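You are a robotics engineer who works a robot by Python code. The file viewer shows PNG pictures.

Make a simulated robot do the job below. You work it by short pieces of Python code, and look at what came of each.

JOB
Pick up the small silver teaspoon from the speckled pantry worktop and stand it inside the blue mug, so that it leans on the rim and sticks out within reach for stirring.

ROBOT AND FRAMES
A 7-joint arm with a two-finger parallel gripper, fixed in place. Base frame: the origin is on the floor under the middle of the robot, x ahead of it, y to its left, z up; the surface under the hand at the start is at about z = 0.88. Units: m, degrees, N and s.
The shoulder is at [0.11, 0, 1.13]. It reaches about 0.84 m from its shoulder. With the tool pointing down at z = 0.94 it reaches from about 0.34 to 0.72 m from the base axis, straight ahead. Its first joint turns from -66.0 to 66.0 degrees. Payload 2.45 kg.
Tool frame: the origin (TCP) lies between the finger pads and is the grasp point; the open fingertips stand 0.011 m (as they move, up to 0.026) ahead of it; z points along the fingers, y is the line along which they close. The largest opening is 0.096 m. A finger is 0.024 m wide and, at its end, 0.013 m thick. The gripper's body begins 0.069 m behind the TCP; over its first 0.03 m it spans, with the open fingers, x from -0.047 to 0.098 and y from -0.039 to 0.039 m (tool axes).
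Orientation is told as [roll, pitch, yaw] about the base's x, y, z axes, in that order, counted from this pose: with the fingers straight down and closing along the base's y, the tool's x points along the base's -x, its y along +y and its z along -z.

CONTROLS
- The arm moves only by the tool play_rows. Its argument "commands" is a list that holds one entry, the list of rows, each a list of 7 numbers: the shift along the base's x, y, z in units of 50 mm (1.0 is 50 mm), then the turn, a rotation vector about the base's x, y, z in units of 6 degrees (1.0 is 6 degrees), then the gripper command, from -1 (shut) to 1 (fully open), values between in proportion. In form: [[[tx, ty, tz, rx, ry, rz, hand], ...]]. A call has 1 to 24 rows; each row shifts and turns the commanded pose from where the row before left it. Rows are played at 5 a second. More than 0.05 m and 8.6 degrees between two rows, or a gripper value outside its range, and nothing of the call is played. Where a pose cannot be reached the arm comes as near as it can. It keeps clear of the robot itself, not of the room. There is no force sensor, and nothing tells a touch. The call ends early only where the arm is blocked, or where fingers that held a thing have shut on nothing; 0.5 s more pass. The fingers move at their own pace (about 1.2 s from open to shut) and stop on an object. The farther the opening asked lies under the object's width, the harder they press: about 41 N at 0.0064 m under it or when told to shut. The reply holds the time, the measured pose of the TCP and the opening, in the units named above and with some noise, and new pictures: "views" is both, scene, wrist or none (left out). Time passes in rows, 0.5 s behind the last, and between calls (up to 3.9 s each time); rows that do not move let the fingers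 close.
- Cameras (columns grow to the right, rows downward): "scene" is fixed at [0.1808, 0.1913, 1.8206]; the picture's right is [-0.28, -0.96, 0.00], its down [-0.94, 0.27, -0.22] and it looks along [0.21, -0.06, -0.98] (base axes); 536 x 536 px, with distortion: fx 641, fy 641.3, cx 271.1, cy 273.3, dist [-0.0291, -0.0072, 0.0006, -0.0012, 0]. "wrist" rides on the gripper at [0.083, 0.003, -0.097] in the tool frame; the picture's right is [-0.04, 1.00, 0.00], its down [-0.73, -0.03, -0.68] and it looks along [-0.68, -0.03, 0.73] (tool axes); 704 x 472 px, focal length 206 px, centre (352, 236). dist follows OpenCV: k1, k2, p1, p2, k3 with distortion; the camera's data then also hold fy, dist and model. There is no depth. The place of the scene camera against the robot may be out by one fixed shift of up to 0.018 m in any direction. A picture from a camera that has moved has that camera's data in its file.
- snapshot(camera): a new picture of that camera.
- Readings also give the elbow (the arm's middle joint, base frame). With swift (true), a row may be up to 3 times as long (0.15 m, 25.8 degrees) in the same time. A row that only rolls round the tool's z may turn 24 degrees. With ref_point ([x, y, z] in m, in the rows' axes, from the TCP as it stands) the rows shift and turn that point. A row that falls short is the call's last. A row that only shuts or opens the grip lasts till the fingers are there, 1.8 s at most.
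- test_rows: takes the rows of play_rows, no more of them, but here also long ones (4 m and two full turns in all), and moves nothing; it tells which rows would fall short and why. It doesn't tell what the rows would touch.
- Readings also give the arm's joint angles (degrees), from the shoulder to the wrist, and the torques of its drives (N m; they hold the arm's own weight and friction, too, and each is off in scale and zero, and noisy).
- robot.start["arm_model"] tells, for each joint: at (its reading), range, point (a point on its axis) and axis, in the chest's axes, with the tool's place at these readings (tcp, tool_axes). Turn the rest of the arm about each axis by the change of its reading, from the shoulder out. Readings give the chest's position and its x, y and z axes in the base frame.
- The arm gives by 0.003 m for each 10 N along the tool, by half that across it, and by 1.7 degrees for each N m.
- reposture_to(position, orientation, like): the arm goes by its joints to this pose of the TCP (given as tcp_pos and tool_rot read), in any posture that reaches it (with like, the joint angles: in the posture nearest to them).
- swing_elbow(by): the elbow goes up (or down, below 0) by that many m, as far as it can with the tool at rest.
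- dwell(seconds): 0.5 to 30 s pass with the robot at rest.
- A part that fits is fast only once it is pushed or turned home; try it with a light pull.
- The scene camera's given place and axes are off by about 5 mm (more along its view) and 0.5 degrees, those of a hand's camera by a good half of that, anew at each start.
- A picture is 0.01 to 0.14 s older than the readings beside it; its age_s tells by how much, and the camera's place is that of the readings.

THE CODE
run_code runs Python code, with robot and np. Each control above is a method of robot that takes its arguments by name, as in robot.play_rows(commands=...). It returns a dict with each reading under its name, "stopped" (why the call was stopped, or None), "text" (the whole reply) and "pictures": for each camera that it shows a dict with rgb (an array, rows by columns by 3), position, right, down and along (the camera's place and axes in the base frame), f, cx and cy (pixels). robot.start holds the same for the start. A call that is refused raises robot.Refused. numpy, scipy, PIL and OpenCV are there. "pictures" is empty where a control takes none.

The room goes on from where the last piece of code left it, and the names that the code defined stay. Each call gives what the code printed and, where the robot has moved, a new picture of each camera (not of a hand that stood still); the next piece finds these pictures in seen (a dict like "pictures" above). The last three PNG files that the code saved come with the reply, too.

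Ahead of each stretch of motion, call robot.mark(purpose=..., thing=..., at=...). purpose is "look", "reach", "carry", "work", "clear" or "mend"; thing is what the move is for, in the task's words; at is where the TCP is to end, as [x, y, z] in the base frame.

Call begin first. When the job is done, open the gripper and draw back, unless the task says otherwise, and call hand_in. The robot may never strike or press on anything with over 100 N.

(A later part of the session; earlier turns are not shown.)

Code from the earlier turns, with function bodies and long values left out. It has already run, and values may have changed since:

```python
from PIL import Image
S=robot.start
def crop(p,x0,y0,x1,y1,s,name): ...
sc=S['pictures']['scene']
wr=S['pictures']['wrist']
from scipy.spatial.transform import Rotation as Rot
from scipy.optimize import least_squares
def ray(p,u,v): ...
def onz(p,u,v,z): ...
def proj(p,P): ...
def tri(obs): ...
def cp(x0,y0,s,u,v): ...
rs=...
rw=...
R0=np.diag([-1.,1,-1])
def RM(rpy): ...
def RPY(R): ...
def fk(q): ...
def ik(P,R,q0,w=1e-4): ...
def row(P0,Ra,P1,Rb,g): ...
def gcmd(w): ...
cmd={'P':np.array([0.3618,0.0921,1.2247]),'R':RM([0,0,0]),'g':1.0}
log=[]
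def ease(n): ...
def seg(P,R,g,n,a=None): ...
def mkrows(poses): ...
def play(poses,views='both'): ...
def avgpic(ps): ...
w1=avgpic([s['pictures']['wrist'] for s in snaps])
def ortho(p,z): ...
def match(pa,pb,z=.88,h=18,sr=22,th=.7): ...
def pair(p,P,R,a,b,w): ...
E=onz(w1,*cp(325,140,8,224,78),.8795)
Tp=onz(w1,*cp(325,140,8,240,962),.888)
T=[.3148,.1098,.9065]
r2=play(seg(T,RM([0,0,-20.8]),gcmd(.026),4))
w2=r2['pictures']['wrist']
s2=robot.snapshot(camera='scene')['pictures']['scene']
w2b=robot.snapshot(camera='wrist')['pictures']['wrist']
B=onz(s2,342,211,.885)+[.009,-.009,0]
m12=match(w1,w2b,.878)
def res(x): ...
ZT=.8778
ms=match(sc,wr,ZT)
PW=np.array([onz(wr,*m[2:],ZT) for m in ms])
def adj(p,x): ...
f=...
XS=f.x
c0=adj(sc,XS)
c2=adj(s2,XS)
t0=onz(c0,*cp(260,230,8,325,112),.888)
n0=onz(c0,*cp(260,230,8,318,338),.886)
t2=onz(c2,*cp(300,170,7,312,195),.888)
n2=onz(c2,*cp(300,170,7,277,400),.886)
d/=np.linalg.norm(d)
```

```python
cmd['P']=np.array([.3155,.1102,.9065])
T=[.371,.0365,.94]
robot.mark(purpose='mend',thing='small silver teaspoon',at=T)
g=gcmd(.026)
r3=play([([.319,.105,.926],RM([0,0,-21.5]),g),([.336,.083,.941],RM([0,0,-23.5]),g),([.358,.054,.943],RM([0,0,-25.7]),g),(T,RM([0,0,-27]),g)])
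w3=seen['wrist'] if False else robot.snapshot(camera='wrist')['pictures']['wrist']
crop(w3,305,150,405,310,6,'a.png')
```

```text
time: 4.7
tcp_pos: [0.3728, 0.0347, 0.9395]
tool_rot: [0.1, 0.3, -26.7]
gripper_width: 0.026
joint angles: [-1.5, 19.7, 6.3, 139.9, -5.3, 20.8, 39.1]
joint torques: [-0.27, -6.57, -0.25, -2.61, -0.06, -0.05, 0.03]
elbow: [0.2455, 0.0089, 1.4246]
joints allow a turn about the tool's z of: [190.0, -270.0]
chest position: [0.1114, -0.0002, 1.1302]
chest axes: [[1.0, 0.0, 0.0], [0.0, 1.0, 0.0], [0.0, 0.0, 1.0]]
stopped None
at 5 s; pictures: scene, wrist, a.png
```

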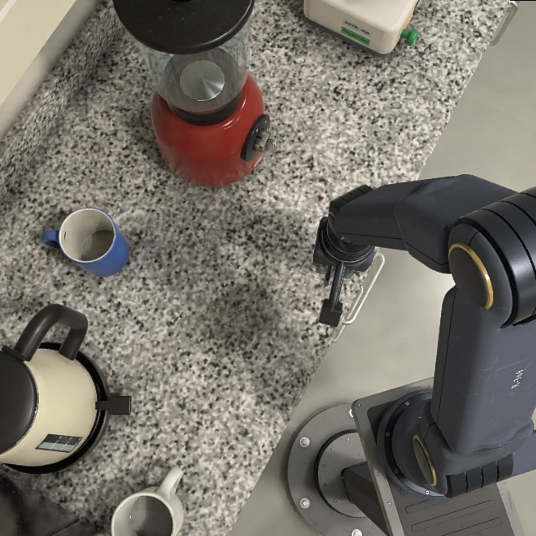

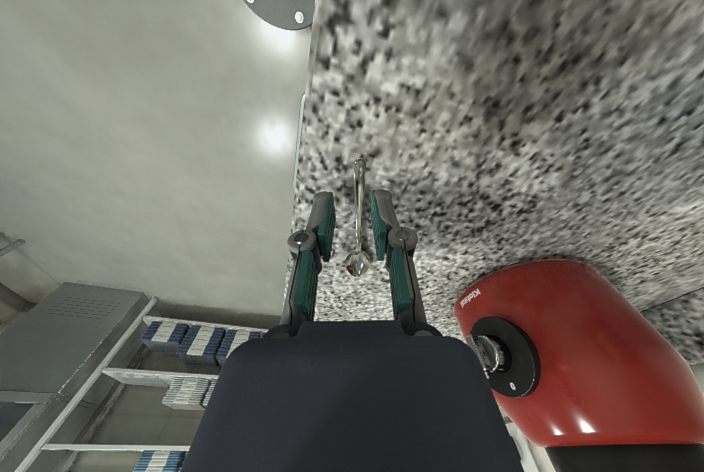

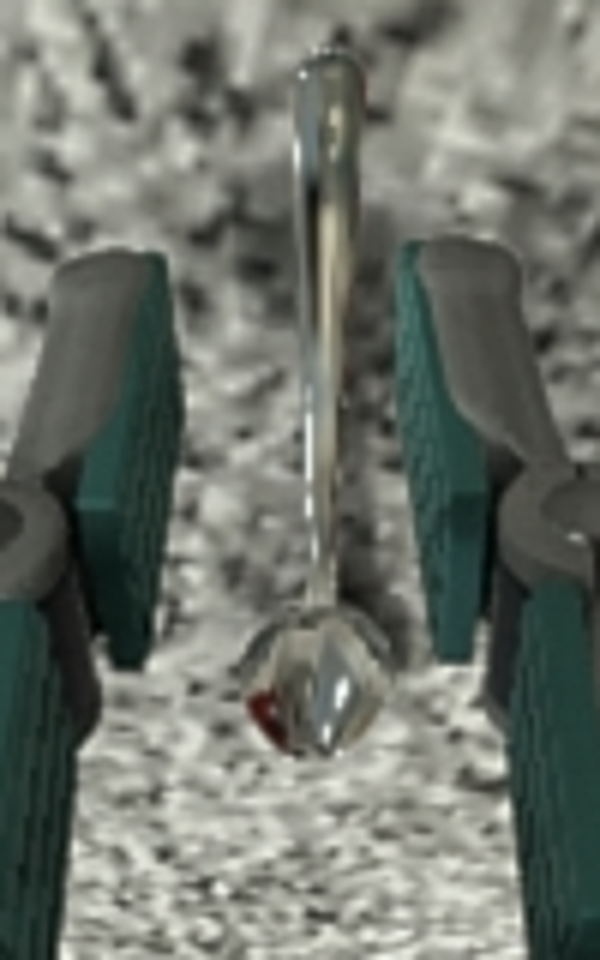

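```python
# camera-in-tool from the start, to get the TCP pose that belongs to any wrist picture
def camR(p): return np.c_[p['right'],p['down'],p['along']]
RC=R0.T@camR(wr);PC=R0.T@(wr['position']-np.array(S['tcp_pos']))
def tool_of(p):
    R=camR(p)@RC.T;return p['position']-R@PC,R
for r in log:
    P,R=tool_of(r['pictures']['wrist']);print(P,RPY(R),r['tcp_pos'],r['tool_rot'],fk(r['joint angles'])[0])
E=onz(w3,*cp(305,150,6,331,47),.880);Tp=onz(w3,*cp(305,150,6,313,758),.888);print(E,Tp,np.degrees(np.arctan2(*(Tp-E)[1::-1])),np.linalg.norm(Tp-E))
P,R=tool_of(w3);print(R.T@(E-P),R.T@(Tp-P))
print(tri([(w3,*cp(305,150,6,313,758)),(c2,*cp(300,170,7,312,195))]))
for pa in (wr,w1,w2b):
    mm=match(pa,w3,.878)
    def res(x): return np.concatenate([(onz(pa,*m[:2],x[0])-onz(w3,*m[2:],x[0]))[:2]+x[1:3] for m in mm])
    f=least_squares(res,[.88,0,0],loss='soft_l1',f_scale=.0005);print(len(mm),f.x,np.median(np.abs(f.fun)))
print(pair(w3,P,R,cp(305,150,6,167,254),cp(305,150,6,397,243),.026))
print('width',np.linalg.norm(onz(w3,*cp(305,150,6,293,130),.882)-onz(w3,*cp(305,150,6,364,130),.882)))
```

```text
[0.3122 0.1107 0.9652] [ -0.0589   0.0609 -19.9968] [0.3132, 0.1103, 0.9651] [-0.1, 0.1, -20.2] [0.314  0.1101 0.9666]
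[0.3145 0.1092 0.9053] [ -0.1158  -0.2107 -20.5102] [0.3161, 0.1104, 0.9066] [-0.2, -0.1, -20.6] [0.3169 0.1092 0.9064]
[0.372  0.033  0.9385] [  0.1499   0.2451 -26.8292] [0.3728, 0.0347, 0.9395] [0.1, 0.3, -26.7] [0.3729 0.034  0.939 ]
[0.3572 0.0488 0.88  ] [ 0.4786 -0.0193  0.888 ] -29.27678294890803 0.13938687650400006
[0.02   0.0072 0.0586] [-0.119   0.0013  0.05  ]
(array([ 0.4768, -0.0172,  0.8898]), [np.float64(0.0009919138963828075), np.float64(0.0009919138963828985)])
156 [ 0.8794  0.0008 -0.0015] 0.00027013414038421673
102 [ 0.8956  0.005  -0.0097] 0.0007045992519006676
102 [0.8758 0.0009 0.0007] 0.00034716777042718093
(array([ 0.0108, -0.0124,  0.0247]), array([0.011 , 0.0136, 0.0249]))
width 0.009391815896078244
at 5 s; pictures: none, as the robot has not moved
```

```python
T=[.375,.0402,.9055]
robot.mark(purpose='reach',thing='small silver teaspoon',at=T)
Rg=RM([0,0,-29.2])
r4=play([([.3735,.039,.930],RM([0,0,-28.4]),g),([.375,.0402,.917],Rg,g),([.375,.0402,.909],Rg,g),(T,Rg,g)])
w4=robot.snapshot(camera='wrist')['pictures']['wrist']
crop(w4,305,160,405,320,6,'a.png');P,R=tool_of(w4);print(P,RPY(R))
```

```text
time: 5.9
tcp_pos: [0.3762, 0.0378, 0.9059]
tool_rot: [0.1, -0.2, -29.2]
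gripper_width: 0.026
joint angles: [-5.3, 26.9, 3.2, 139.4, -6.2, 13.7, 43.3]
joint torques: [0.88, -5.73, -0.15, -2.35, 0.0, -0.19, -0.11]
elbow: [0.2813, 0.0146, 1.4077]
joints allow a turn about the tool's z of: [200.0, -280.0]
chest position: [0.1113, -0.0002, 1.1302]
chest axes: [[1.0, 0.0, 0.0001], [0.0, 1.0, 0.0], [-0.0001, 0.0, 1.0]]
stopped None
[0.3757 0.0371 0.9062] [  0.069   -0.1175 -29.131 ]
at 6 s; pictures: scene, wrist, a.png
```

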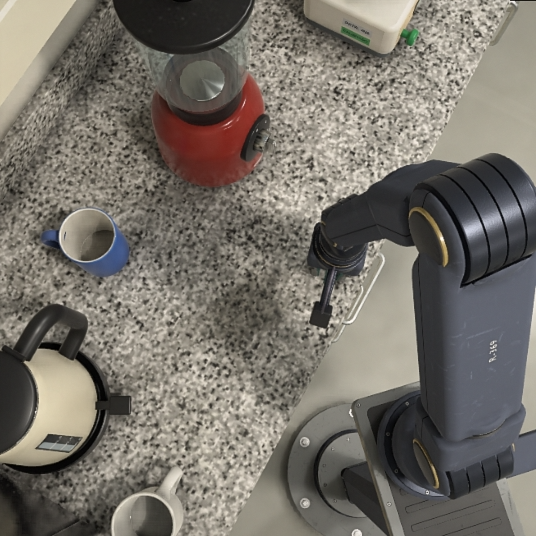

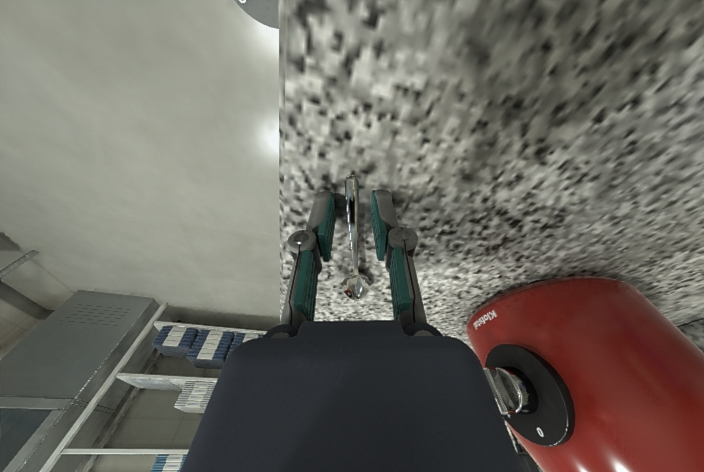

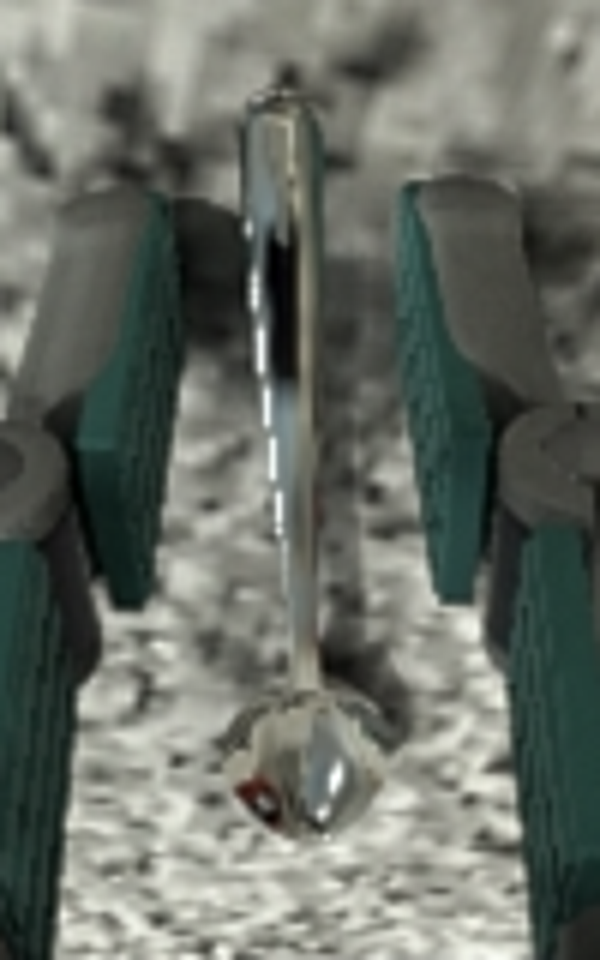

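```python
T=[.375,.0402,.9037]
robot.mark(purpose='reach',thing='small silver teaspoon',at=T)
r5=play([(T,Rg,g),(T,Rg,-1.0)])
w5=robot.snapshot(camera='wrist')['pictures']['wrist']
crop(w5,305,160,405,320,6,'a.png');P,R=tool_of(w5);print(P,RPY(R))
# mug rim from the corrected scene camera and the first wrist view
def circ(x):
    o=[]
    for p,r in((c0,rs),(wr,rw)):
        Q=np.array([onz(p,*q,x[2]) for q in r]);o+=list(np.hypot(Q[:,0]-x[0],Q[:,1]-x[1])-x[3])
    return np.array(o)*1000
f=least_squares(circ,[.5,.357,.97,.038]);MUG=f.x;print(MUG,f.fun.round(1))
fl=[cp(30,190,8,*q) for q in [(408,540),(412,470),(440,400),(500,345),(580,320),(650,328)]]
for z in(.88,.885,.89,.895):
    Q=np.array([onz(c0,*q,z) for q in fl]);print(z,np.hypot(Q[:,0]-MUG[0],Q[:,1]-MUG[1]))
```

```text
time: 7.4
tcp_pos: [0.3766, 0.0378, 0.9055]
tool_rot: [0.0, 0.0, -29.2]
gripper_width: 0.0091
joint angles: [-5.2, 27.0, 3.2, 139.2, -6.1, 13.9, 43.3]
joint torques: [-0.03, -5.54, -0.07, -1.67, 0.01, -0.18, 0.0]
elbow: [0.2813, 0.0146, 1.4077]
joints allow a turn about the tool's z of: [200.0, -280.0]
chest position: [0.1113, -0.0002, 1.1302]
chest axes: [[1.0, 0.0, 0.0001], [0.0, 1.0, 0.0], [-0.0001, 0.0, 1.0]]
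stopped None
[0.3758 0.0371 0.9063] [  0.1436  -0.0558 -29.2571]
[0.4971 0.3544 0.9737 0.0377] [ 0.   0.7  0.3  0.4  0.7  0.6  0.4 -0.1 -0.7 -0.4 -0.7 -0.7 -0.6  0.1
  0.2  1.   0.8 -0.3  0.   1.  -1.2 -1.4]
0.88 [0.0356 0.0351 0.0358 0.0356 0.035  0.0342]
0.885 [0.0345 0.0335 0.0338 0.0337 0.0334 0.0331]
0.89 [0.0334 0.0319 0.0318 0.0317 0.0318 0.0322]
0.895 [0.0324 0.0303 0.0299 0.0298 0.0303 0.0313]
at 7 s; pictures: scene, wrist, a.png
```

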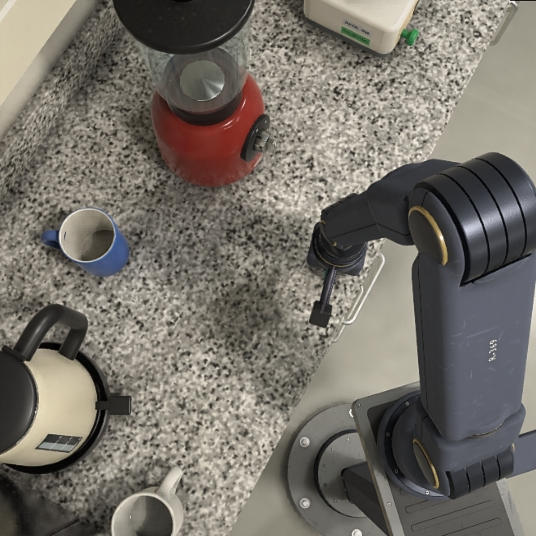

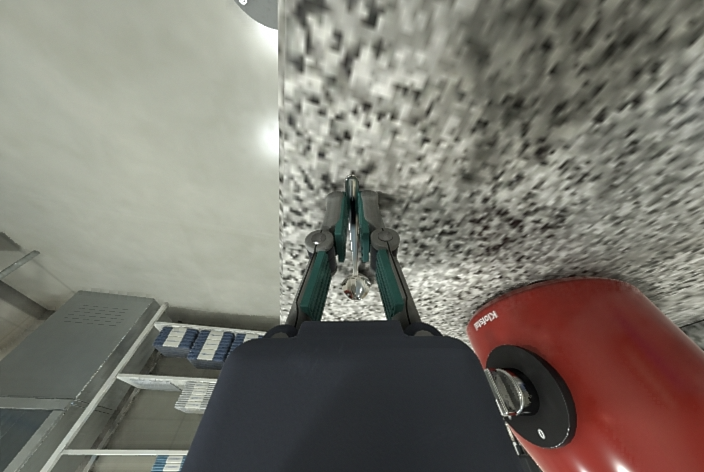

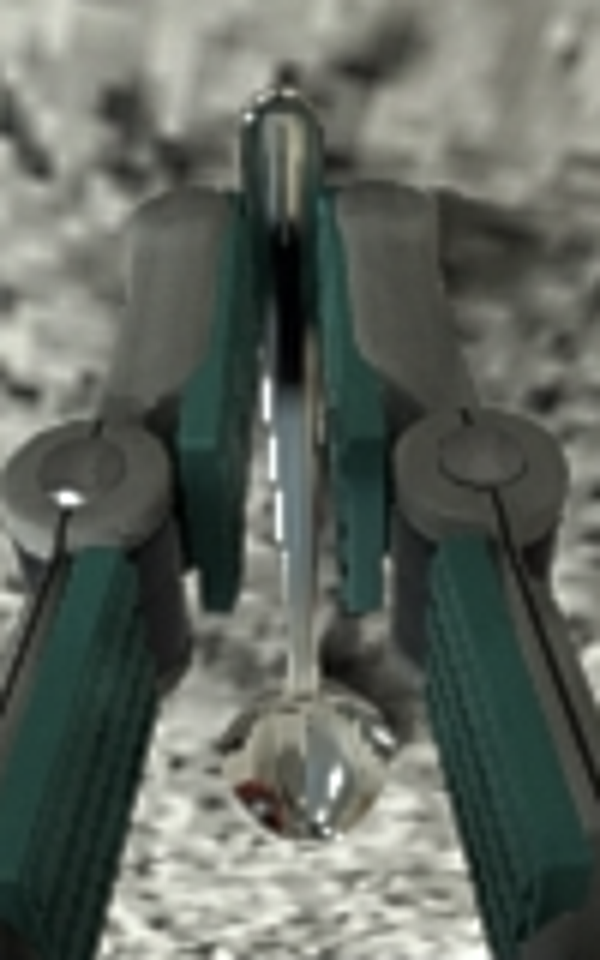

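```python
from scipy.interpolate import PchipInterpolator
TIP=np.array([-.1175,0,.016]);YAW=-118;AL=68
h=np.array([np.cos(np.radians(YAW)),np.sin(np.radians(YAW)),0]);Rf=RM([0,AL,YAW])
OFF=np.array([-.0007,.003,0])   # commanded minus seen
C=np.array([MUG[0],MUG[1],0])
Pab=C+.008*h+[0,0,1.0]-Rf@TIP+OFF;print(Pab)
k=np.array([[0,*cmd['P'],0,-29.2],[1,.375,.0402,.912,0,-29.2],[3,.376,.048,.965,1,-32],[6,.385,.11,1.055,14,-54],[9,.415,.21,1.108,33,-79],[12,.468,.315,1.123,54,-103],[15,Pab[0]-.002,Pab[1]-.002,Pab[2]+.003,67,-117],[16,*Pab,AL,YAW]])
I=PchipInterpolator(k[:,0],k[:,1:]);path=[(I(t)[:3],RM([0,*I(t)[3:]]),-1.) for t in range(1,17)]
rows=np.array(mkrows(path));print(np.linalg.norm(rows[:,:3],axis=1).round(2),(6*np.linalg.norm(rows[:,3:6],axis=1)).round(1))
q=np.array(r5['joint angles'])
for P,R,_ in path:
    q,e=ik(P,R,q);W=fk(q)[2][5];t=P+R@TIP
    print(q.round(0),round(e,4),'wrist',W.round(2),'blender',round(np.hypot(W[0]-.63,W[1]-.155),2),'tip',t.round(3))
print(robot.test_rows(commands=[mkrows(path)])['text'])
```

```text
[0.5063 0.3761 1.1149]
[0.17 0.45 0.62 0.67 0.79 0.75 0.75 0.82 0.79 0.82 0.85 0.71 0.6  0.52
 0.27 0.08] [ 0.   0.9  2.1  5.6  9.7 10.2 10.  10.7 10.7 11.2 11.2  9.5  8.   7.
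  4.1  1.4]
[ -6.  26.   3. 140.  -6.  15.  44.] 0.0 wrist [0.37 0.04 1.13] blender 0.28 tip [ 0.478 -0.017  0.896]
[ -5.  21.   5. 139.  -4.  20.  43.] 0.0 wrist [0.38 0.04 1.15] blender 0.28 tip [ 0.477 -0.016  0.918]
[ -5.  15.   6. 138.  -2.  28.  44.] 0.0 wrist [0.38 0.05 1.18] blender 0.27 tip [ 0.475 -0.014  0.947]
[ -5.  11.   7. 134.   2.  37.  46.] 0.0 wrist [0.39 0.05 1.21] blender 0.26 tip [ 0.471 -0.009  0.972]
[ -5.   9.   7. 129.   8.  47.  52.] 0.0 wrist [0.4  0.06 1.24] blender 0.25 tip [0.461 0.003 0.995]
[ -5.   8.   8. 124.  15.  54.  58.] 0.0 wrist [0.42 0.07 1.27] blender 0.23 tip [0.45  0.021 1.011]
[ -6.   8.   8. 120.  21.  58.  64.] 0.0 wrist [0.43 0.07 1.28] blender 0.22 tip [0.441 0.047 1.022]
[ -6.   9.   9. 117.  29.  59.  70.] 0.0 wrist [0.43 0.08 1.29] blender 0.21 tip [0.435 0.082 1.029]
[ -7.  10.  10. 116.  38.  57.  74.] 0.0 wrist [0.44 0.09 1.29] blender 0.2 tip [0.432 0.122 1.031]
[ -7.  12.  12. 116.  49.  51.  75.] 0.0 wrist [0.44 0.11 1.28] blender 0.2 tip [0.435 0.167 1.027]
[ -8.  14.  15. 117.  63.  43.  72.] 0.0001 wrist [0.43 0.12 1.27] blender 0.2 tip [0.444 0.217 1.023]
[ -9.  16.  18. 118.  78.  36.  65.] 0.0001 wrist [0.43 0.14 1.25] blender 0.2 tip [0.455 0.26  1.019]
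[-12.  19.  19. 118.  98.  31.  51.] 0.0002 wrist [0.42 0.16 1.23] blender 0.21 tip [0.468 0.297 1.013]
[-17.  22.  16. 118. 119.  31.  36.] 0.0003 wrist [0.42 0.18 1.21] blender 0.21 tip [0.482 0.329 1.008]
[-22.  24.  14. 118. 131.  33.  27.] 0.0001 wrist [0.41 0.2  1.2 ] blender 0.22 tip [0.49  0.346 1.004]
[-23.  24.  13. 118. 135.  34.  23.] 0.0 wrist [0.41 0.2  1.2 ] blender 0.22 tip [0.493 0.35  1.   ]
every row is in reach
at 7 s; pictures: scene, wrist
```

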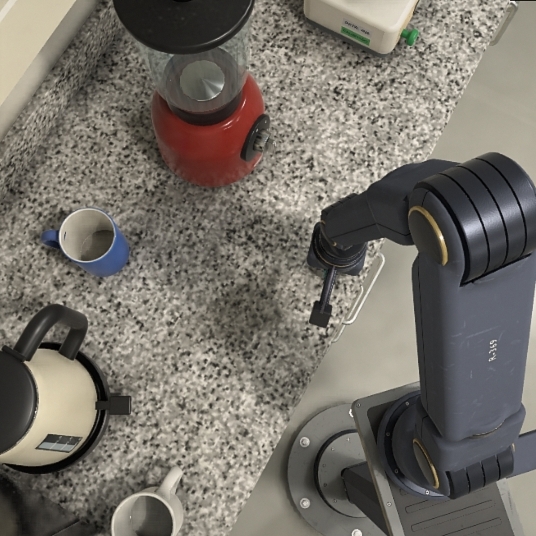

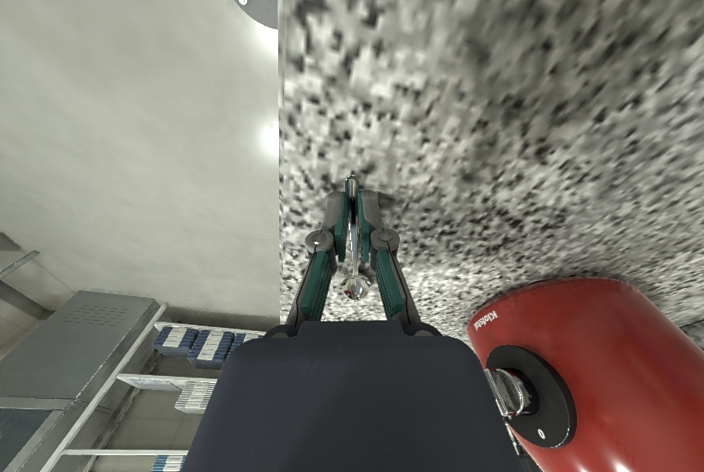

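```python
path=[(I(t)[:3],RM([0,*I(t)[3:]]),-1.) for t in np.linspace(0,16,23)[1:]]
rows=np.array(mkrows(path));print((6*np.linalg.norm(rows[:,3:6],axis=1)).max())
robot.mark(purpose='carry',thing='small silver teaspoon',at=[float(x) for x in Pab])
r6=play(path)
w6=robot.snapshot(camera='wrist')['pictures']['wrist'];s6=adj(robot.snapshot(camera='scene')['pictures']['scene'],XS)
crop(w6,285,160,425,330,6,'a.png');P,R=tool_of(w6);print(P,RPY(R),P+R@TIP,proj(s6,P+R@TIP))
crop(s6,10,180,160,300,7,'b.png')
```

```text
8.31516191934185
time: 12.3
tcp_pos: [0.508, 0.3746, 1.1148]
tool_rot: [-0.6, 68.0, -118.5]
gripper_width: 0.0091
joint angles: [-18.2, 24.9, 17.8, 117.8, 135.0, 32.2, 22.0]
joint torques: [-0.26, -9.16, 0.68, -4.98, 0.35, 1.39, -0.06]
elbow: [0.2605, 0.0589, 1.4128]
joints allow a turn about the tool's z of: [190.0, -210.0]
chest position: [0.1114, -0.0002, 1.1302]
chest axes: [[1.0, 0.0, 0.0], [0.0, 1.0, 0.0], [0.0, 0.0, 1.0]]
stopped None
[0.5076 0.3774 1.1152] [  -0.4492   67.8727 -118.5217] [0.4934 0.3516 1.0003] [[ 84.0075 231.5477]]
at 12 s; pictures: scene, wrist, a.png, b.png
```

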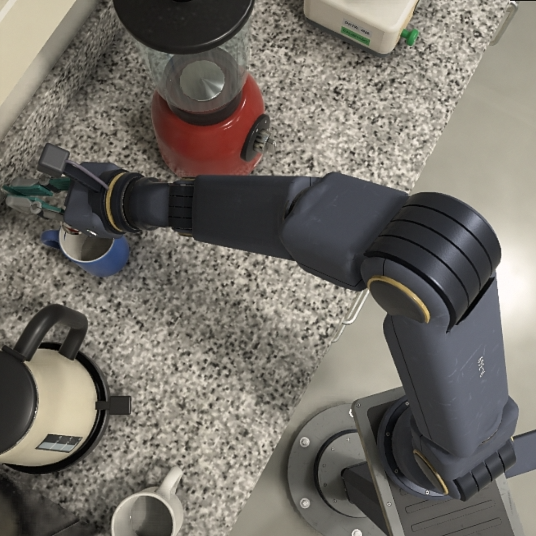

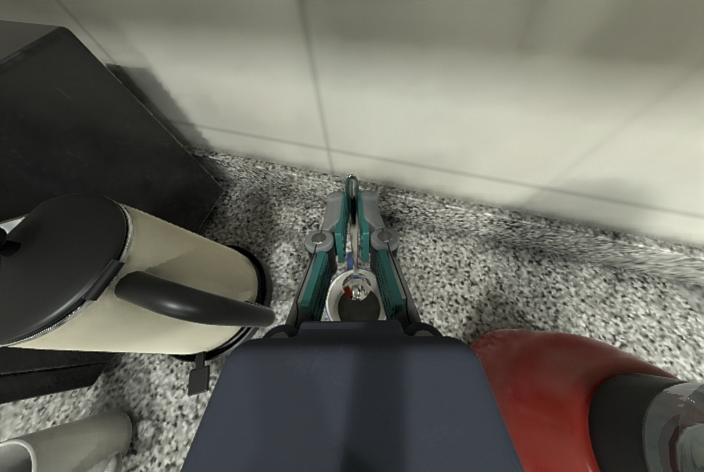

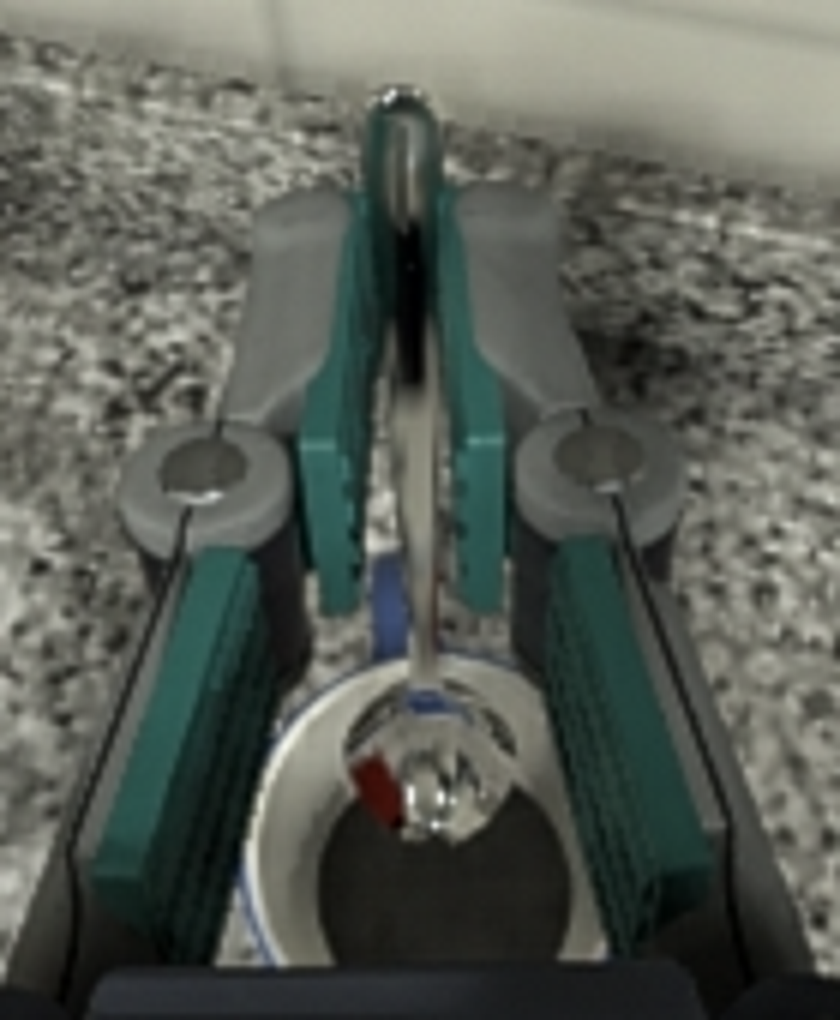

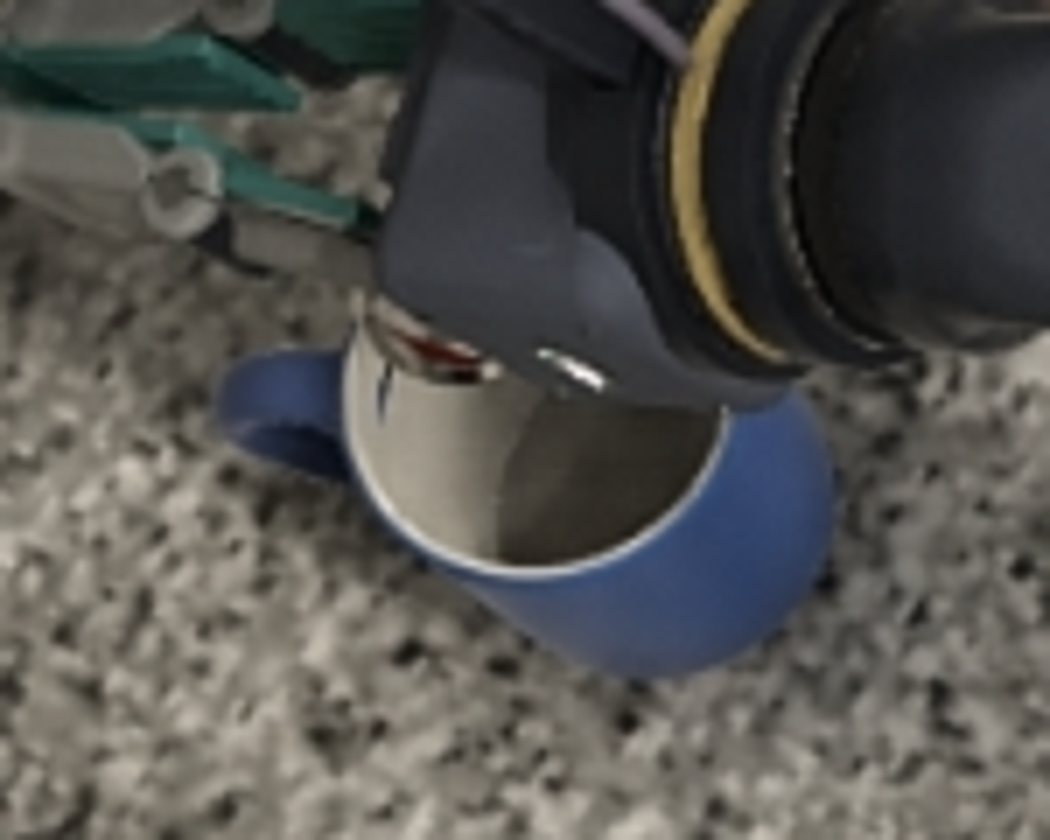

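```python
r6p=[cp(285,160,6,*q) for q in [(275,955),(252,900),(247,850),(258,785),(295,718),(345,680),(400,661),(460,658),(520,675),(603,950)]]
f6=[cp(285,160,6,*q) for q in [(335,955),(319,895),(326,845),(350,802),(530,797),(560,840),(571,895),(560,950)]]
def cf(p,r,z):
    Q=np.array([onz(p,*q,z) for q in r]);return least_squares(lambda c:np.hypot(Q[:,0]-c[0],Q[:,1]-c[1])-c[2],[.5,.35,.04]).x
for z in(.965,.97,.975,.98):print(z,cf(w6,r6p,z),cf(c0,rs,z),cf(wr,rw,z))
for z in(.88,.885,.89,.895):print(z,cf(w6,f6,z),cf(c0,fl,z))
```

```text
0.965 [0.4972 0.357  0.0391] [0.5007 0.3558 0.0381] [0.5018 0.3612 0.0386]
0.97 [0.4969 0.3563 0.0384] [0.499  0.3548 0.0379] [0.4987 0.3575 0.038 ]
0.975 [0.4966 0.3557 0.0377] [0.4972 0.3538 0.0376] [0.4956 0.3538 0.0375]
0.98 [0.4964 0.355  0.0369] [0.4955 0.3528 0.0374] [0.4925 0.3501 0.0369]
0.88 [0.4977 0.3564 0.0339] [0.4982 0.3556 0.034 ]
0.885 [0.4975 0.356  0.0334] [0.4966 0.3547 0.0338]
0.89 [0.4973 0.3555 0.0329] [0.495  0.3538 0.0336]
0.895 [0.4971 0.355  0.0324] [0.4935 0.3529 0.0335]
at 12 s; pictures: none, as the robot has not moved
```

```python
C=np.array([.497,.3557,0]);OFF=np.array([-.001,0,0])
Rf=RM([0,67,YAW]);Pf=C+.026*h+[0,0,.8875]-Rf@TIP+OFF
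print(Pf,Pf+Rf@np.array([-.012,0,.026]))
path=seg(Pf+[0,0,.01],Rf,-1.,6)+[(Pf+[0,0,.004],Rf,-1.),(Pf,Rf,-1.)]
print(robot.test_rows(commands=[mkrows(path)])['text'])
robot.mark(purpose='carry',thing='small silver teaspoon',at=[float(x) for x in Pf])
r7=play(path)
w7=robot.snapshot(camera='wrist')['pictures']['wrist'];s7=adj(robot.snapshot(camera='scene')['pictures']['scene'],XS)
crop(w7,285,160,425,330,6,'a.png');P,R=tool_of(w7);print(P,RPY(R),P+R@TIP)
crop(s7,10,180,160,300,7,'b.png')
```

```text
[0.4984 0.3603 1.0019] [0.5075 0.3773 0.9807]
every row is in reach
time: 14.3
tcp_pos: [0.5004, 0.3594, 1.0009]
tool_rot: [0.2, 67.0, -117.9]
gripper_width: 0.0091
joint angles: [-20.9, 40.7, 12.8, 121.8, 145.3, 47.3, 3.6]
joint torques: [-0.08, -10.02, 1.02, -3.74, 0.14, 1.48, -0.07]
elbow: [0.3232, 0.089, 1.3595]
joints allow a turn about the tool's z of: [210.0, -200.0]
chest position: [0.1114, -0.0002, 1.1302]
chest axes: [[1.0, 0.0, 0.0], [0.0, 1.0, 0.0], [0.0, 0.0, 1.0]]
stopped None
[0.4981 0.3603 1.0017] [   0.2048   67.2096 -117.8843] [0.4837 0.3331 0.8872]
at 14 s; pictures: scene, wrist, a.png, b.png
```

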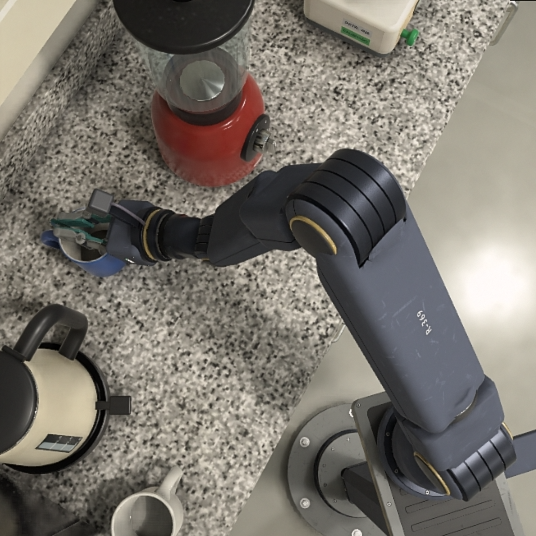

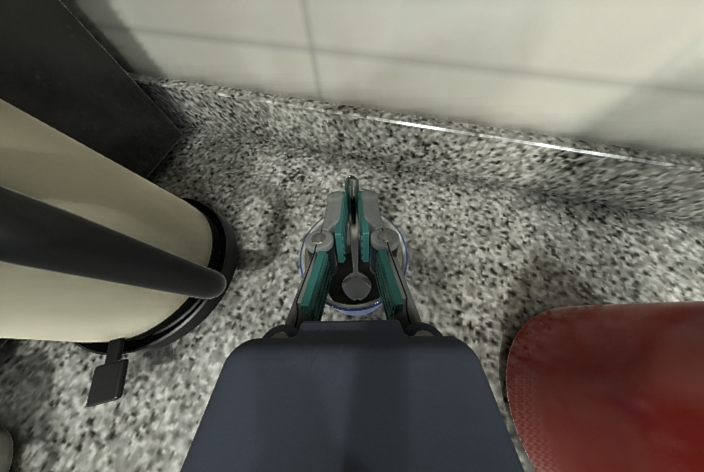

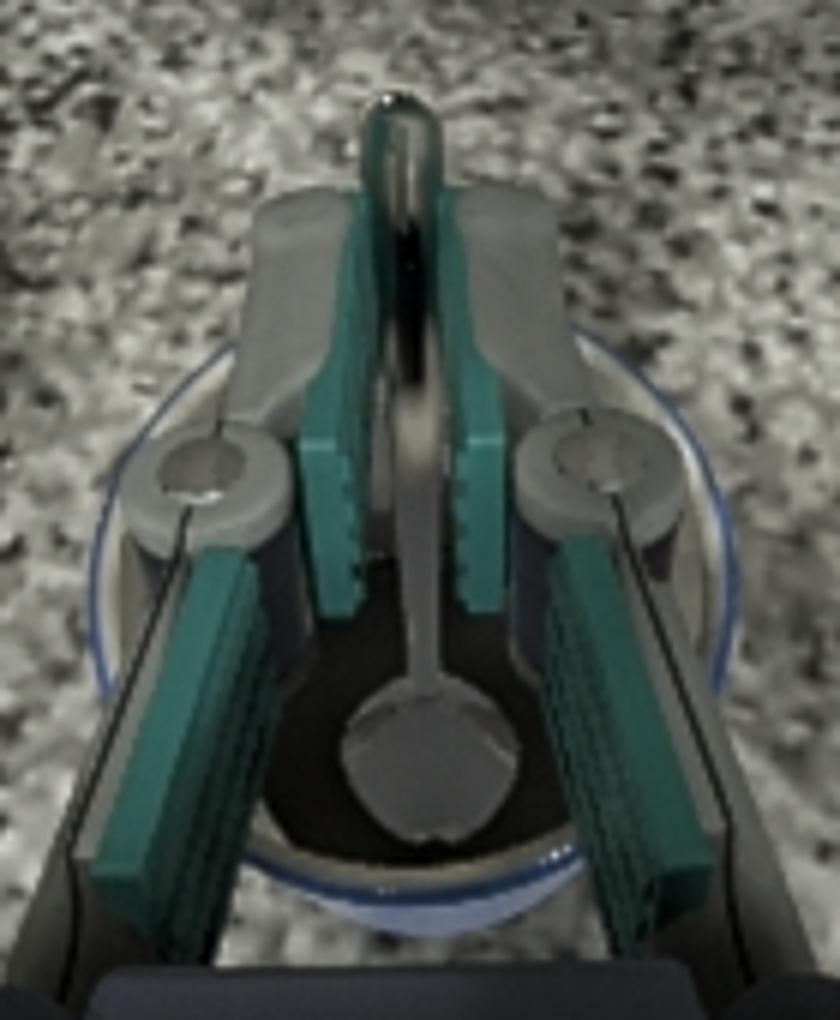

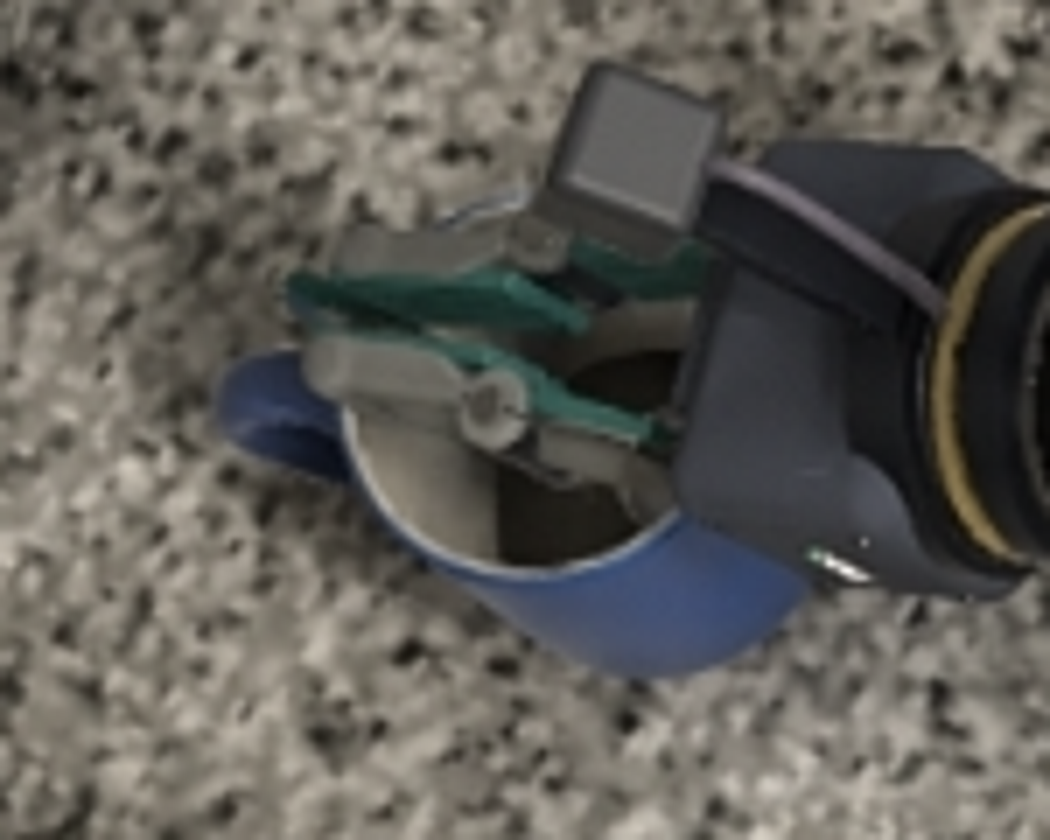

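```python
Pb=Pf+.095*h+[0,0,.065]
rel=[(Pf,Rf,gcmd(.03))]
back=seg(Pb,Rf,1.0,6,a={'P':Pf,'R':Rf,'g':gcmd(.03)})
path=rel+[(Pf,Rf,gcmd(.03))]+back
print(robot.test_rows(commands=[mkrows(path)])['text'])
robot.mark(purpose='clear',thing='small silver teaspoon',at=[float(x) for x in Pb])
r8=play(path)
w8=robot.snapshot(camera='wrist')['pictures']['wrist'];s8=adj(robot.snapshot(camera='scene')['pictures']['scene'],XS)
crop(w8,295,140,415,280,7,'a.png')
crop(s8,10,180,160,300,7,'b.png')
```

```text
every row is in reach
time: 16.9
tcp_pos: [0.4544, 0.2754, 1.0669]
tool_rot: [0.5, 67.0, -117.8]
gripper_width: 0.0957
joint angles: [-10.6, 21.2, 12.3, 139.1, 132.8, 49.3, 12.4]
joint torques: [-0.02, -6.95, 0.41, -3.79, 0.23, 1.35, -0.04]
elbow: [0.2456, 0.0321, 1.4211]
joints allow a turn about the tool's z of: [210.0, -200.0]
chest position: [0.1114, -0.0002, 1.1302]
chest axes: [[1.0, 0.0, 0.0], [0.0, 1.0, 0.0], [0.0, 0.0, 1.0]]
stopped None
at 17 s; pictures: scene, wrist, a.png, b.png
```

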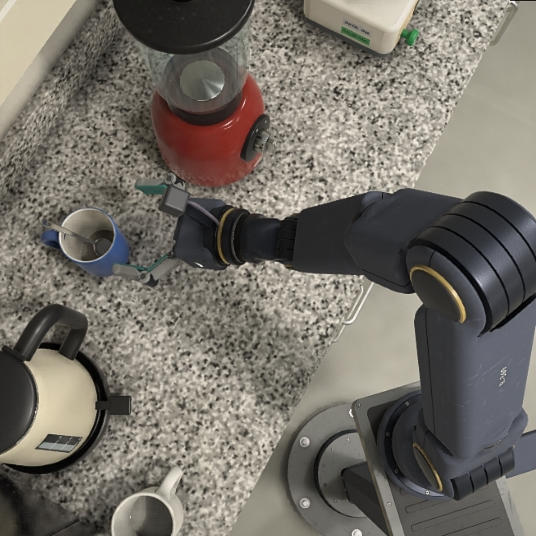

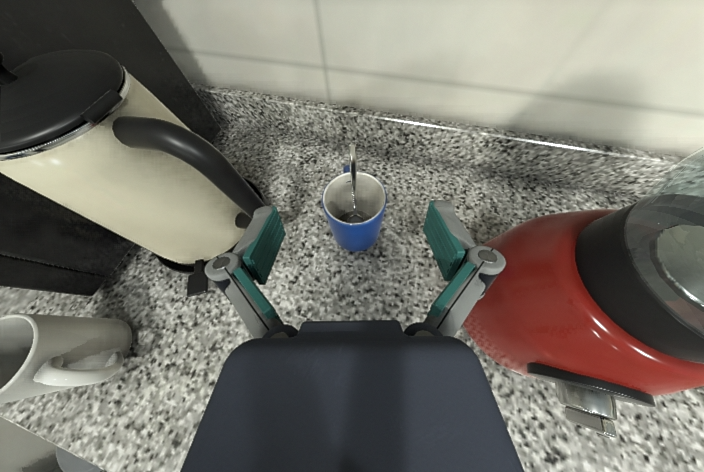

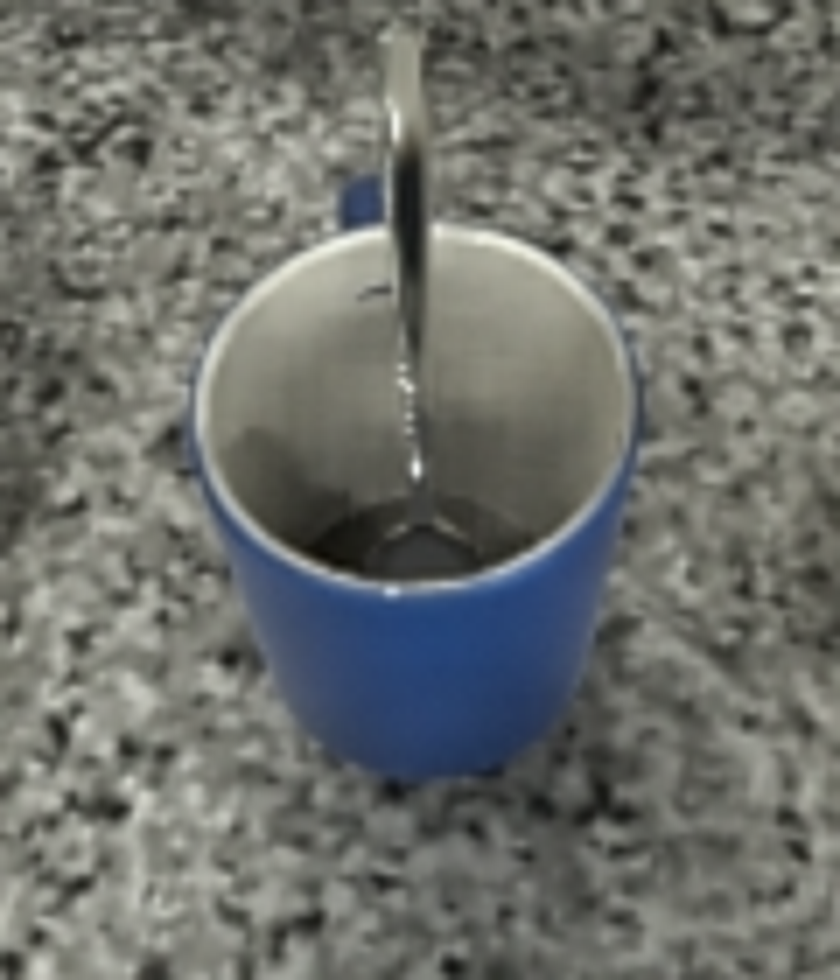

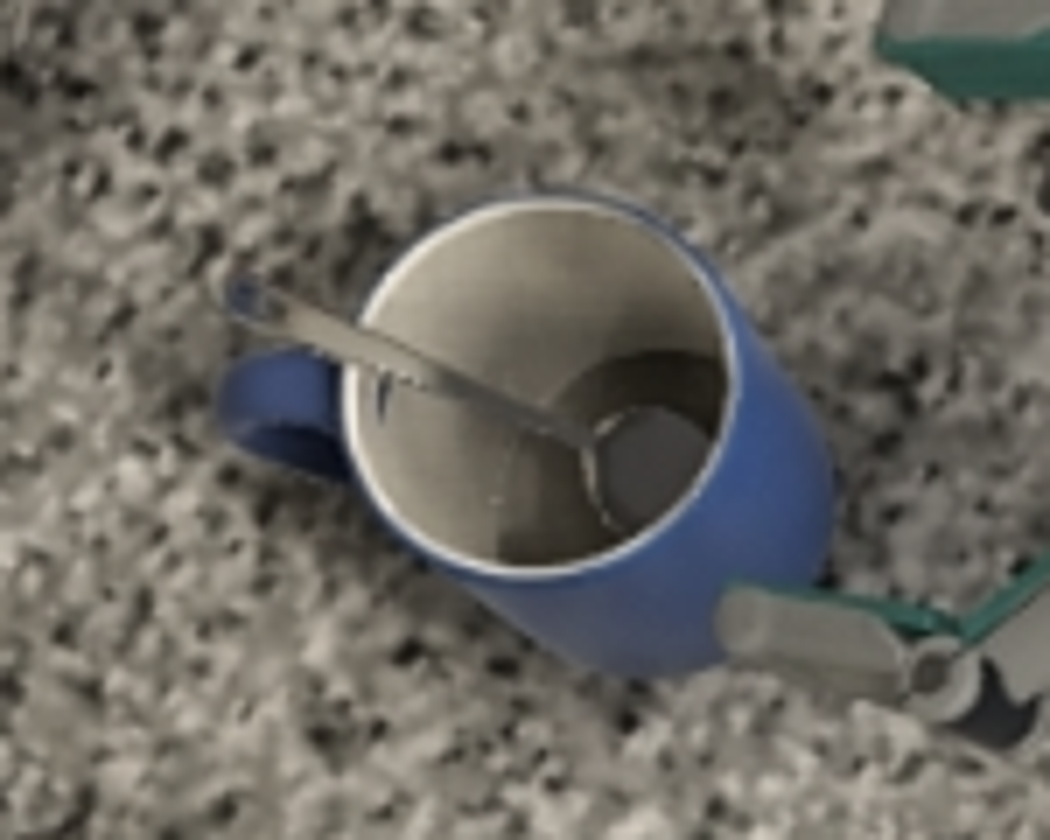

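Request:
hand_in()

```text
Handed in.
```

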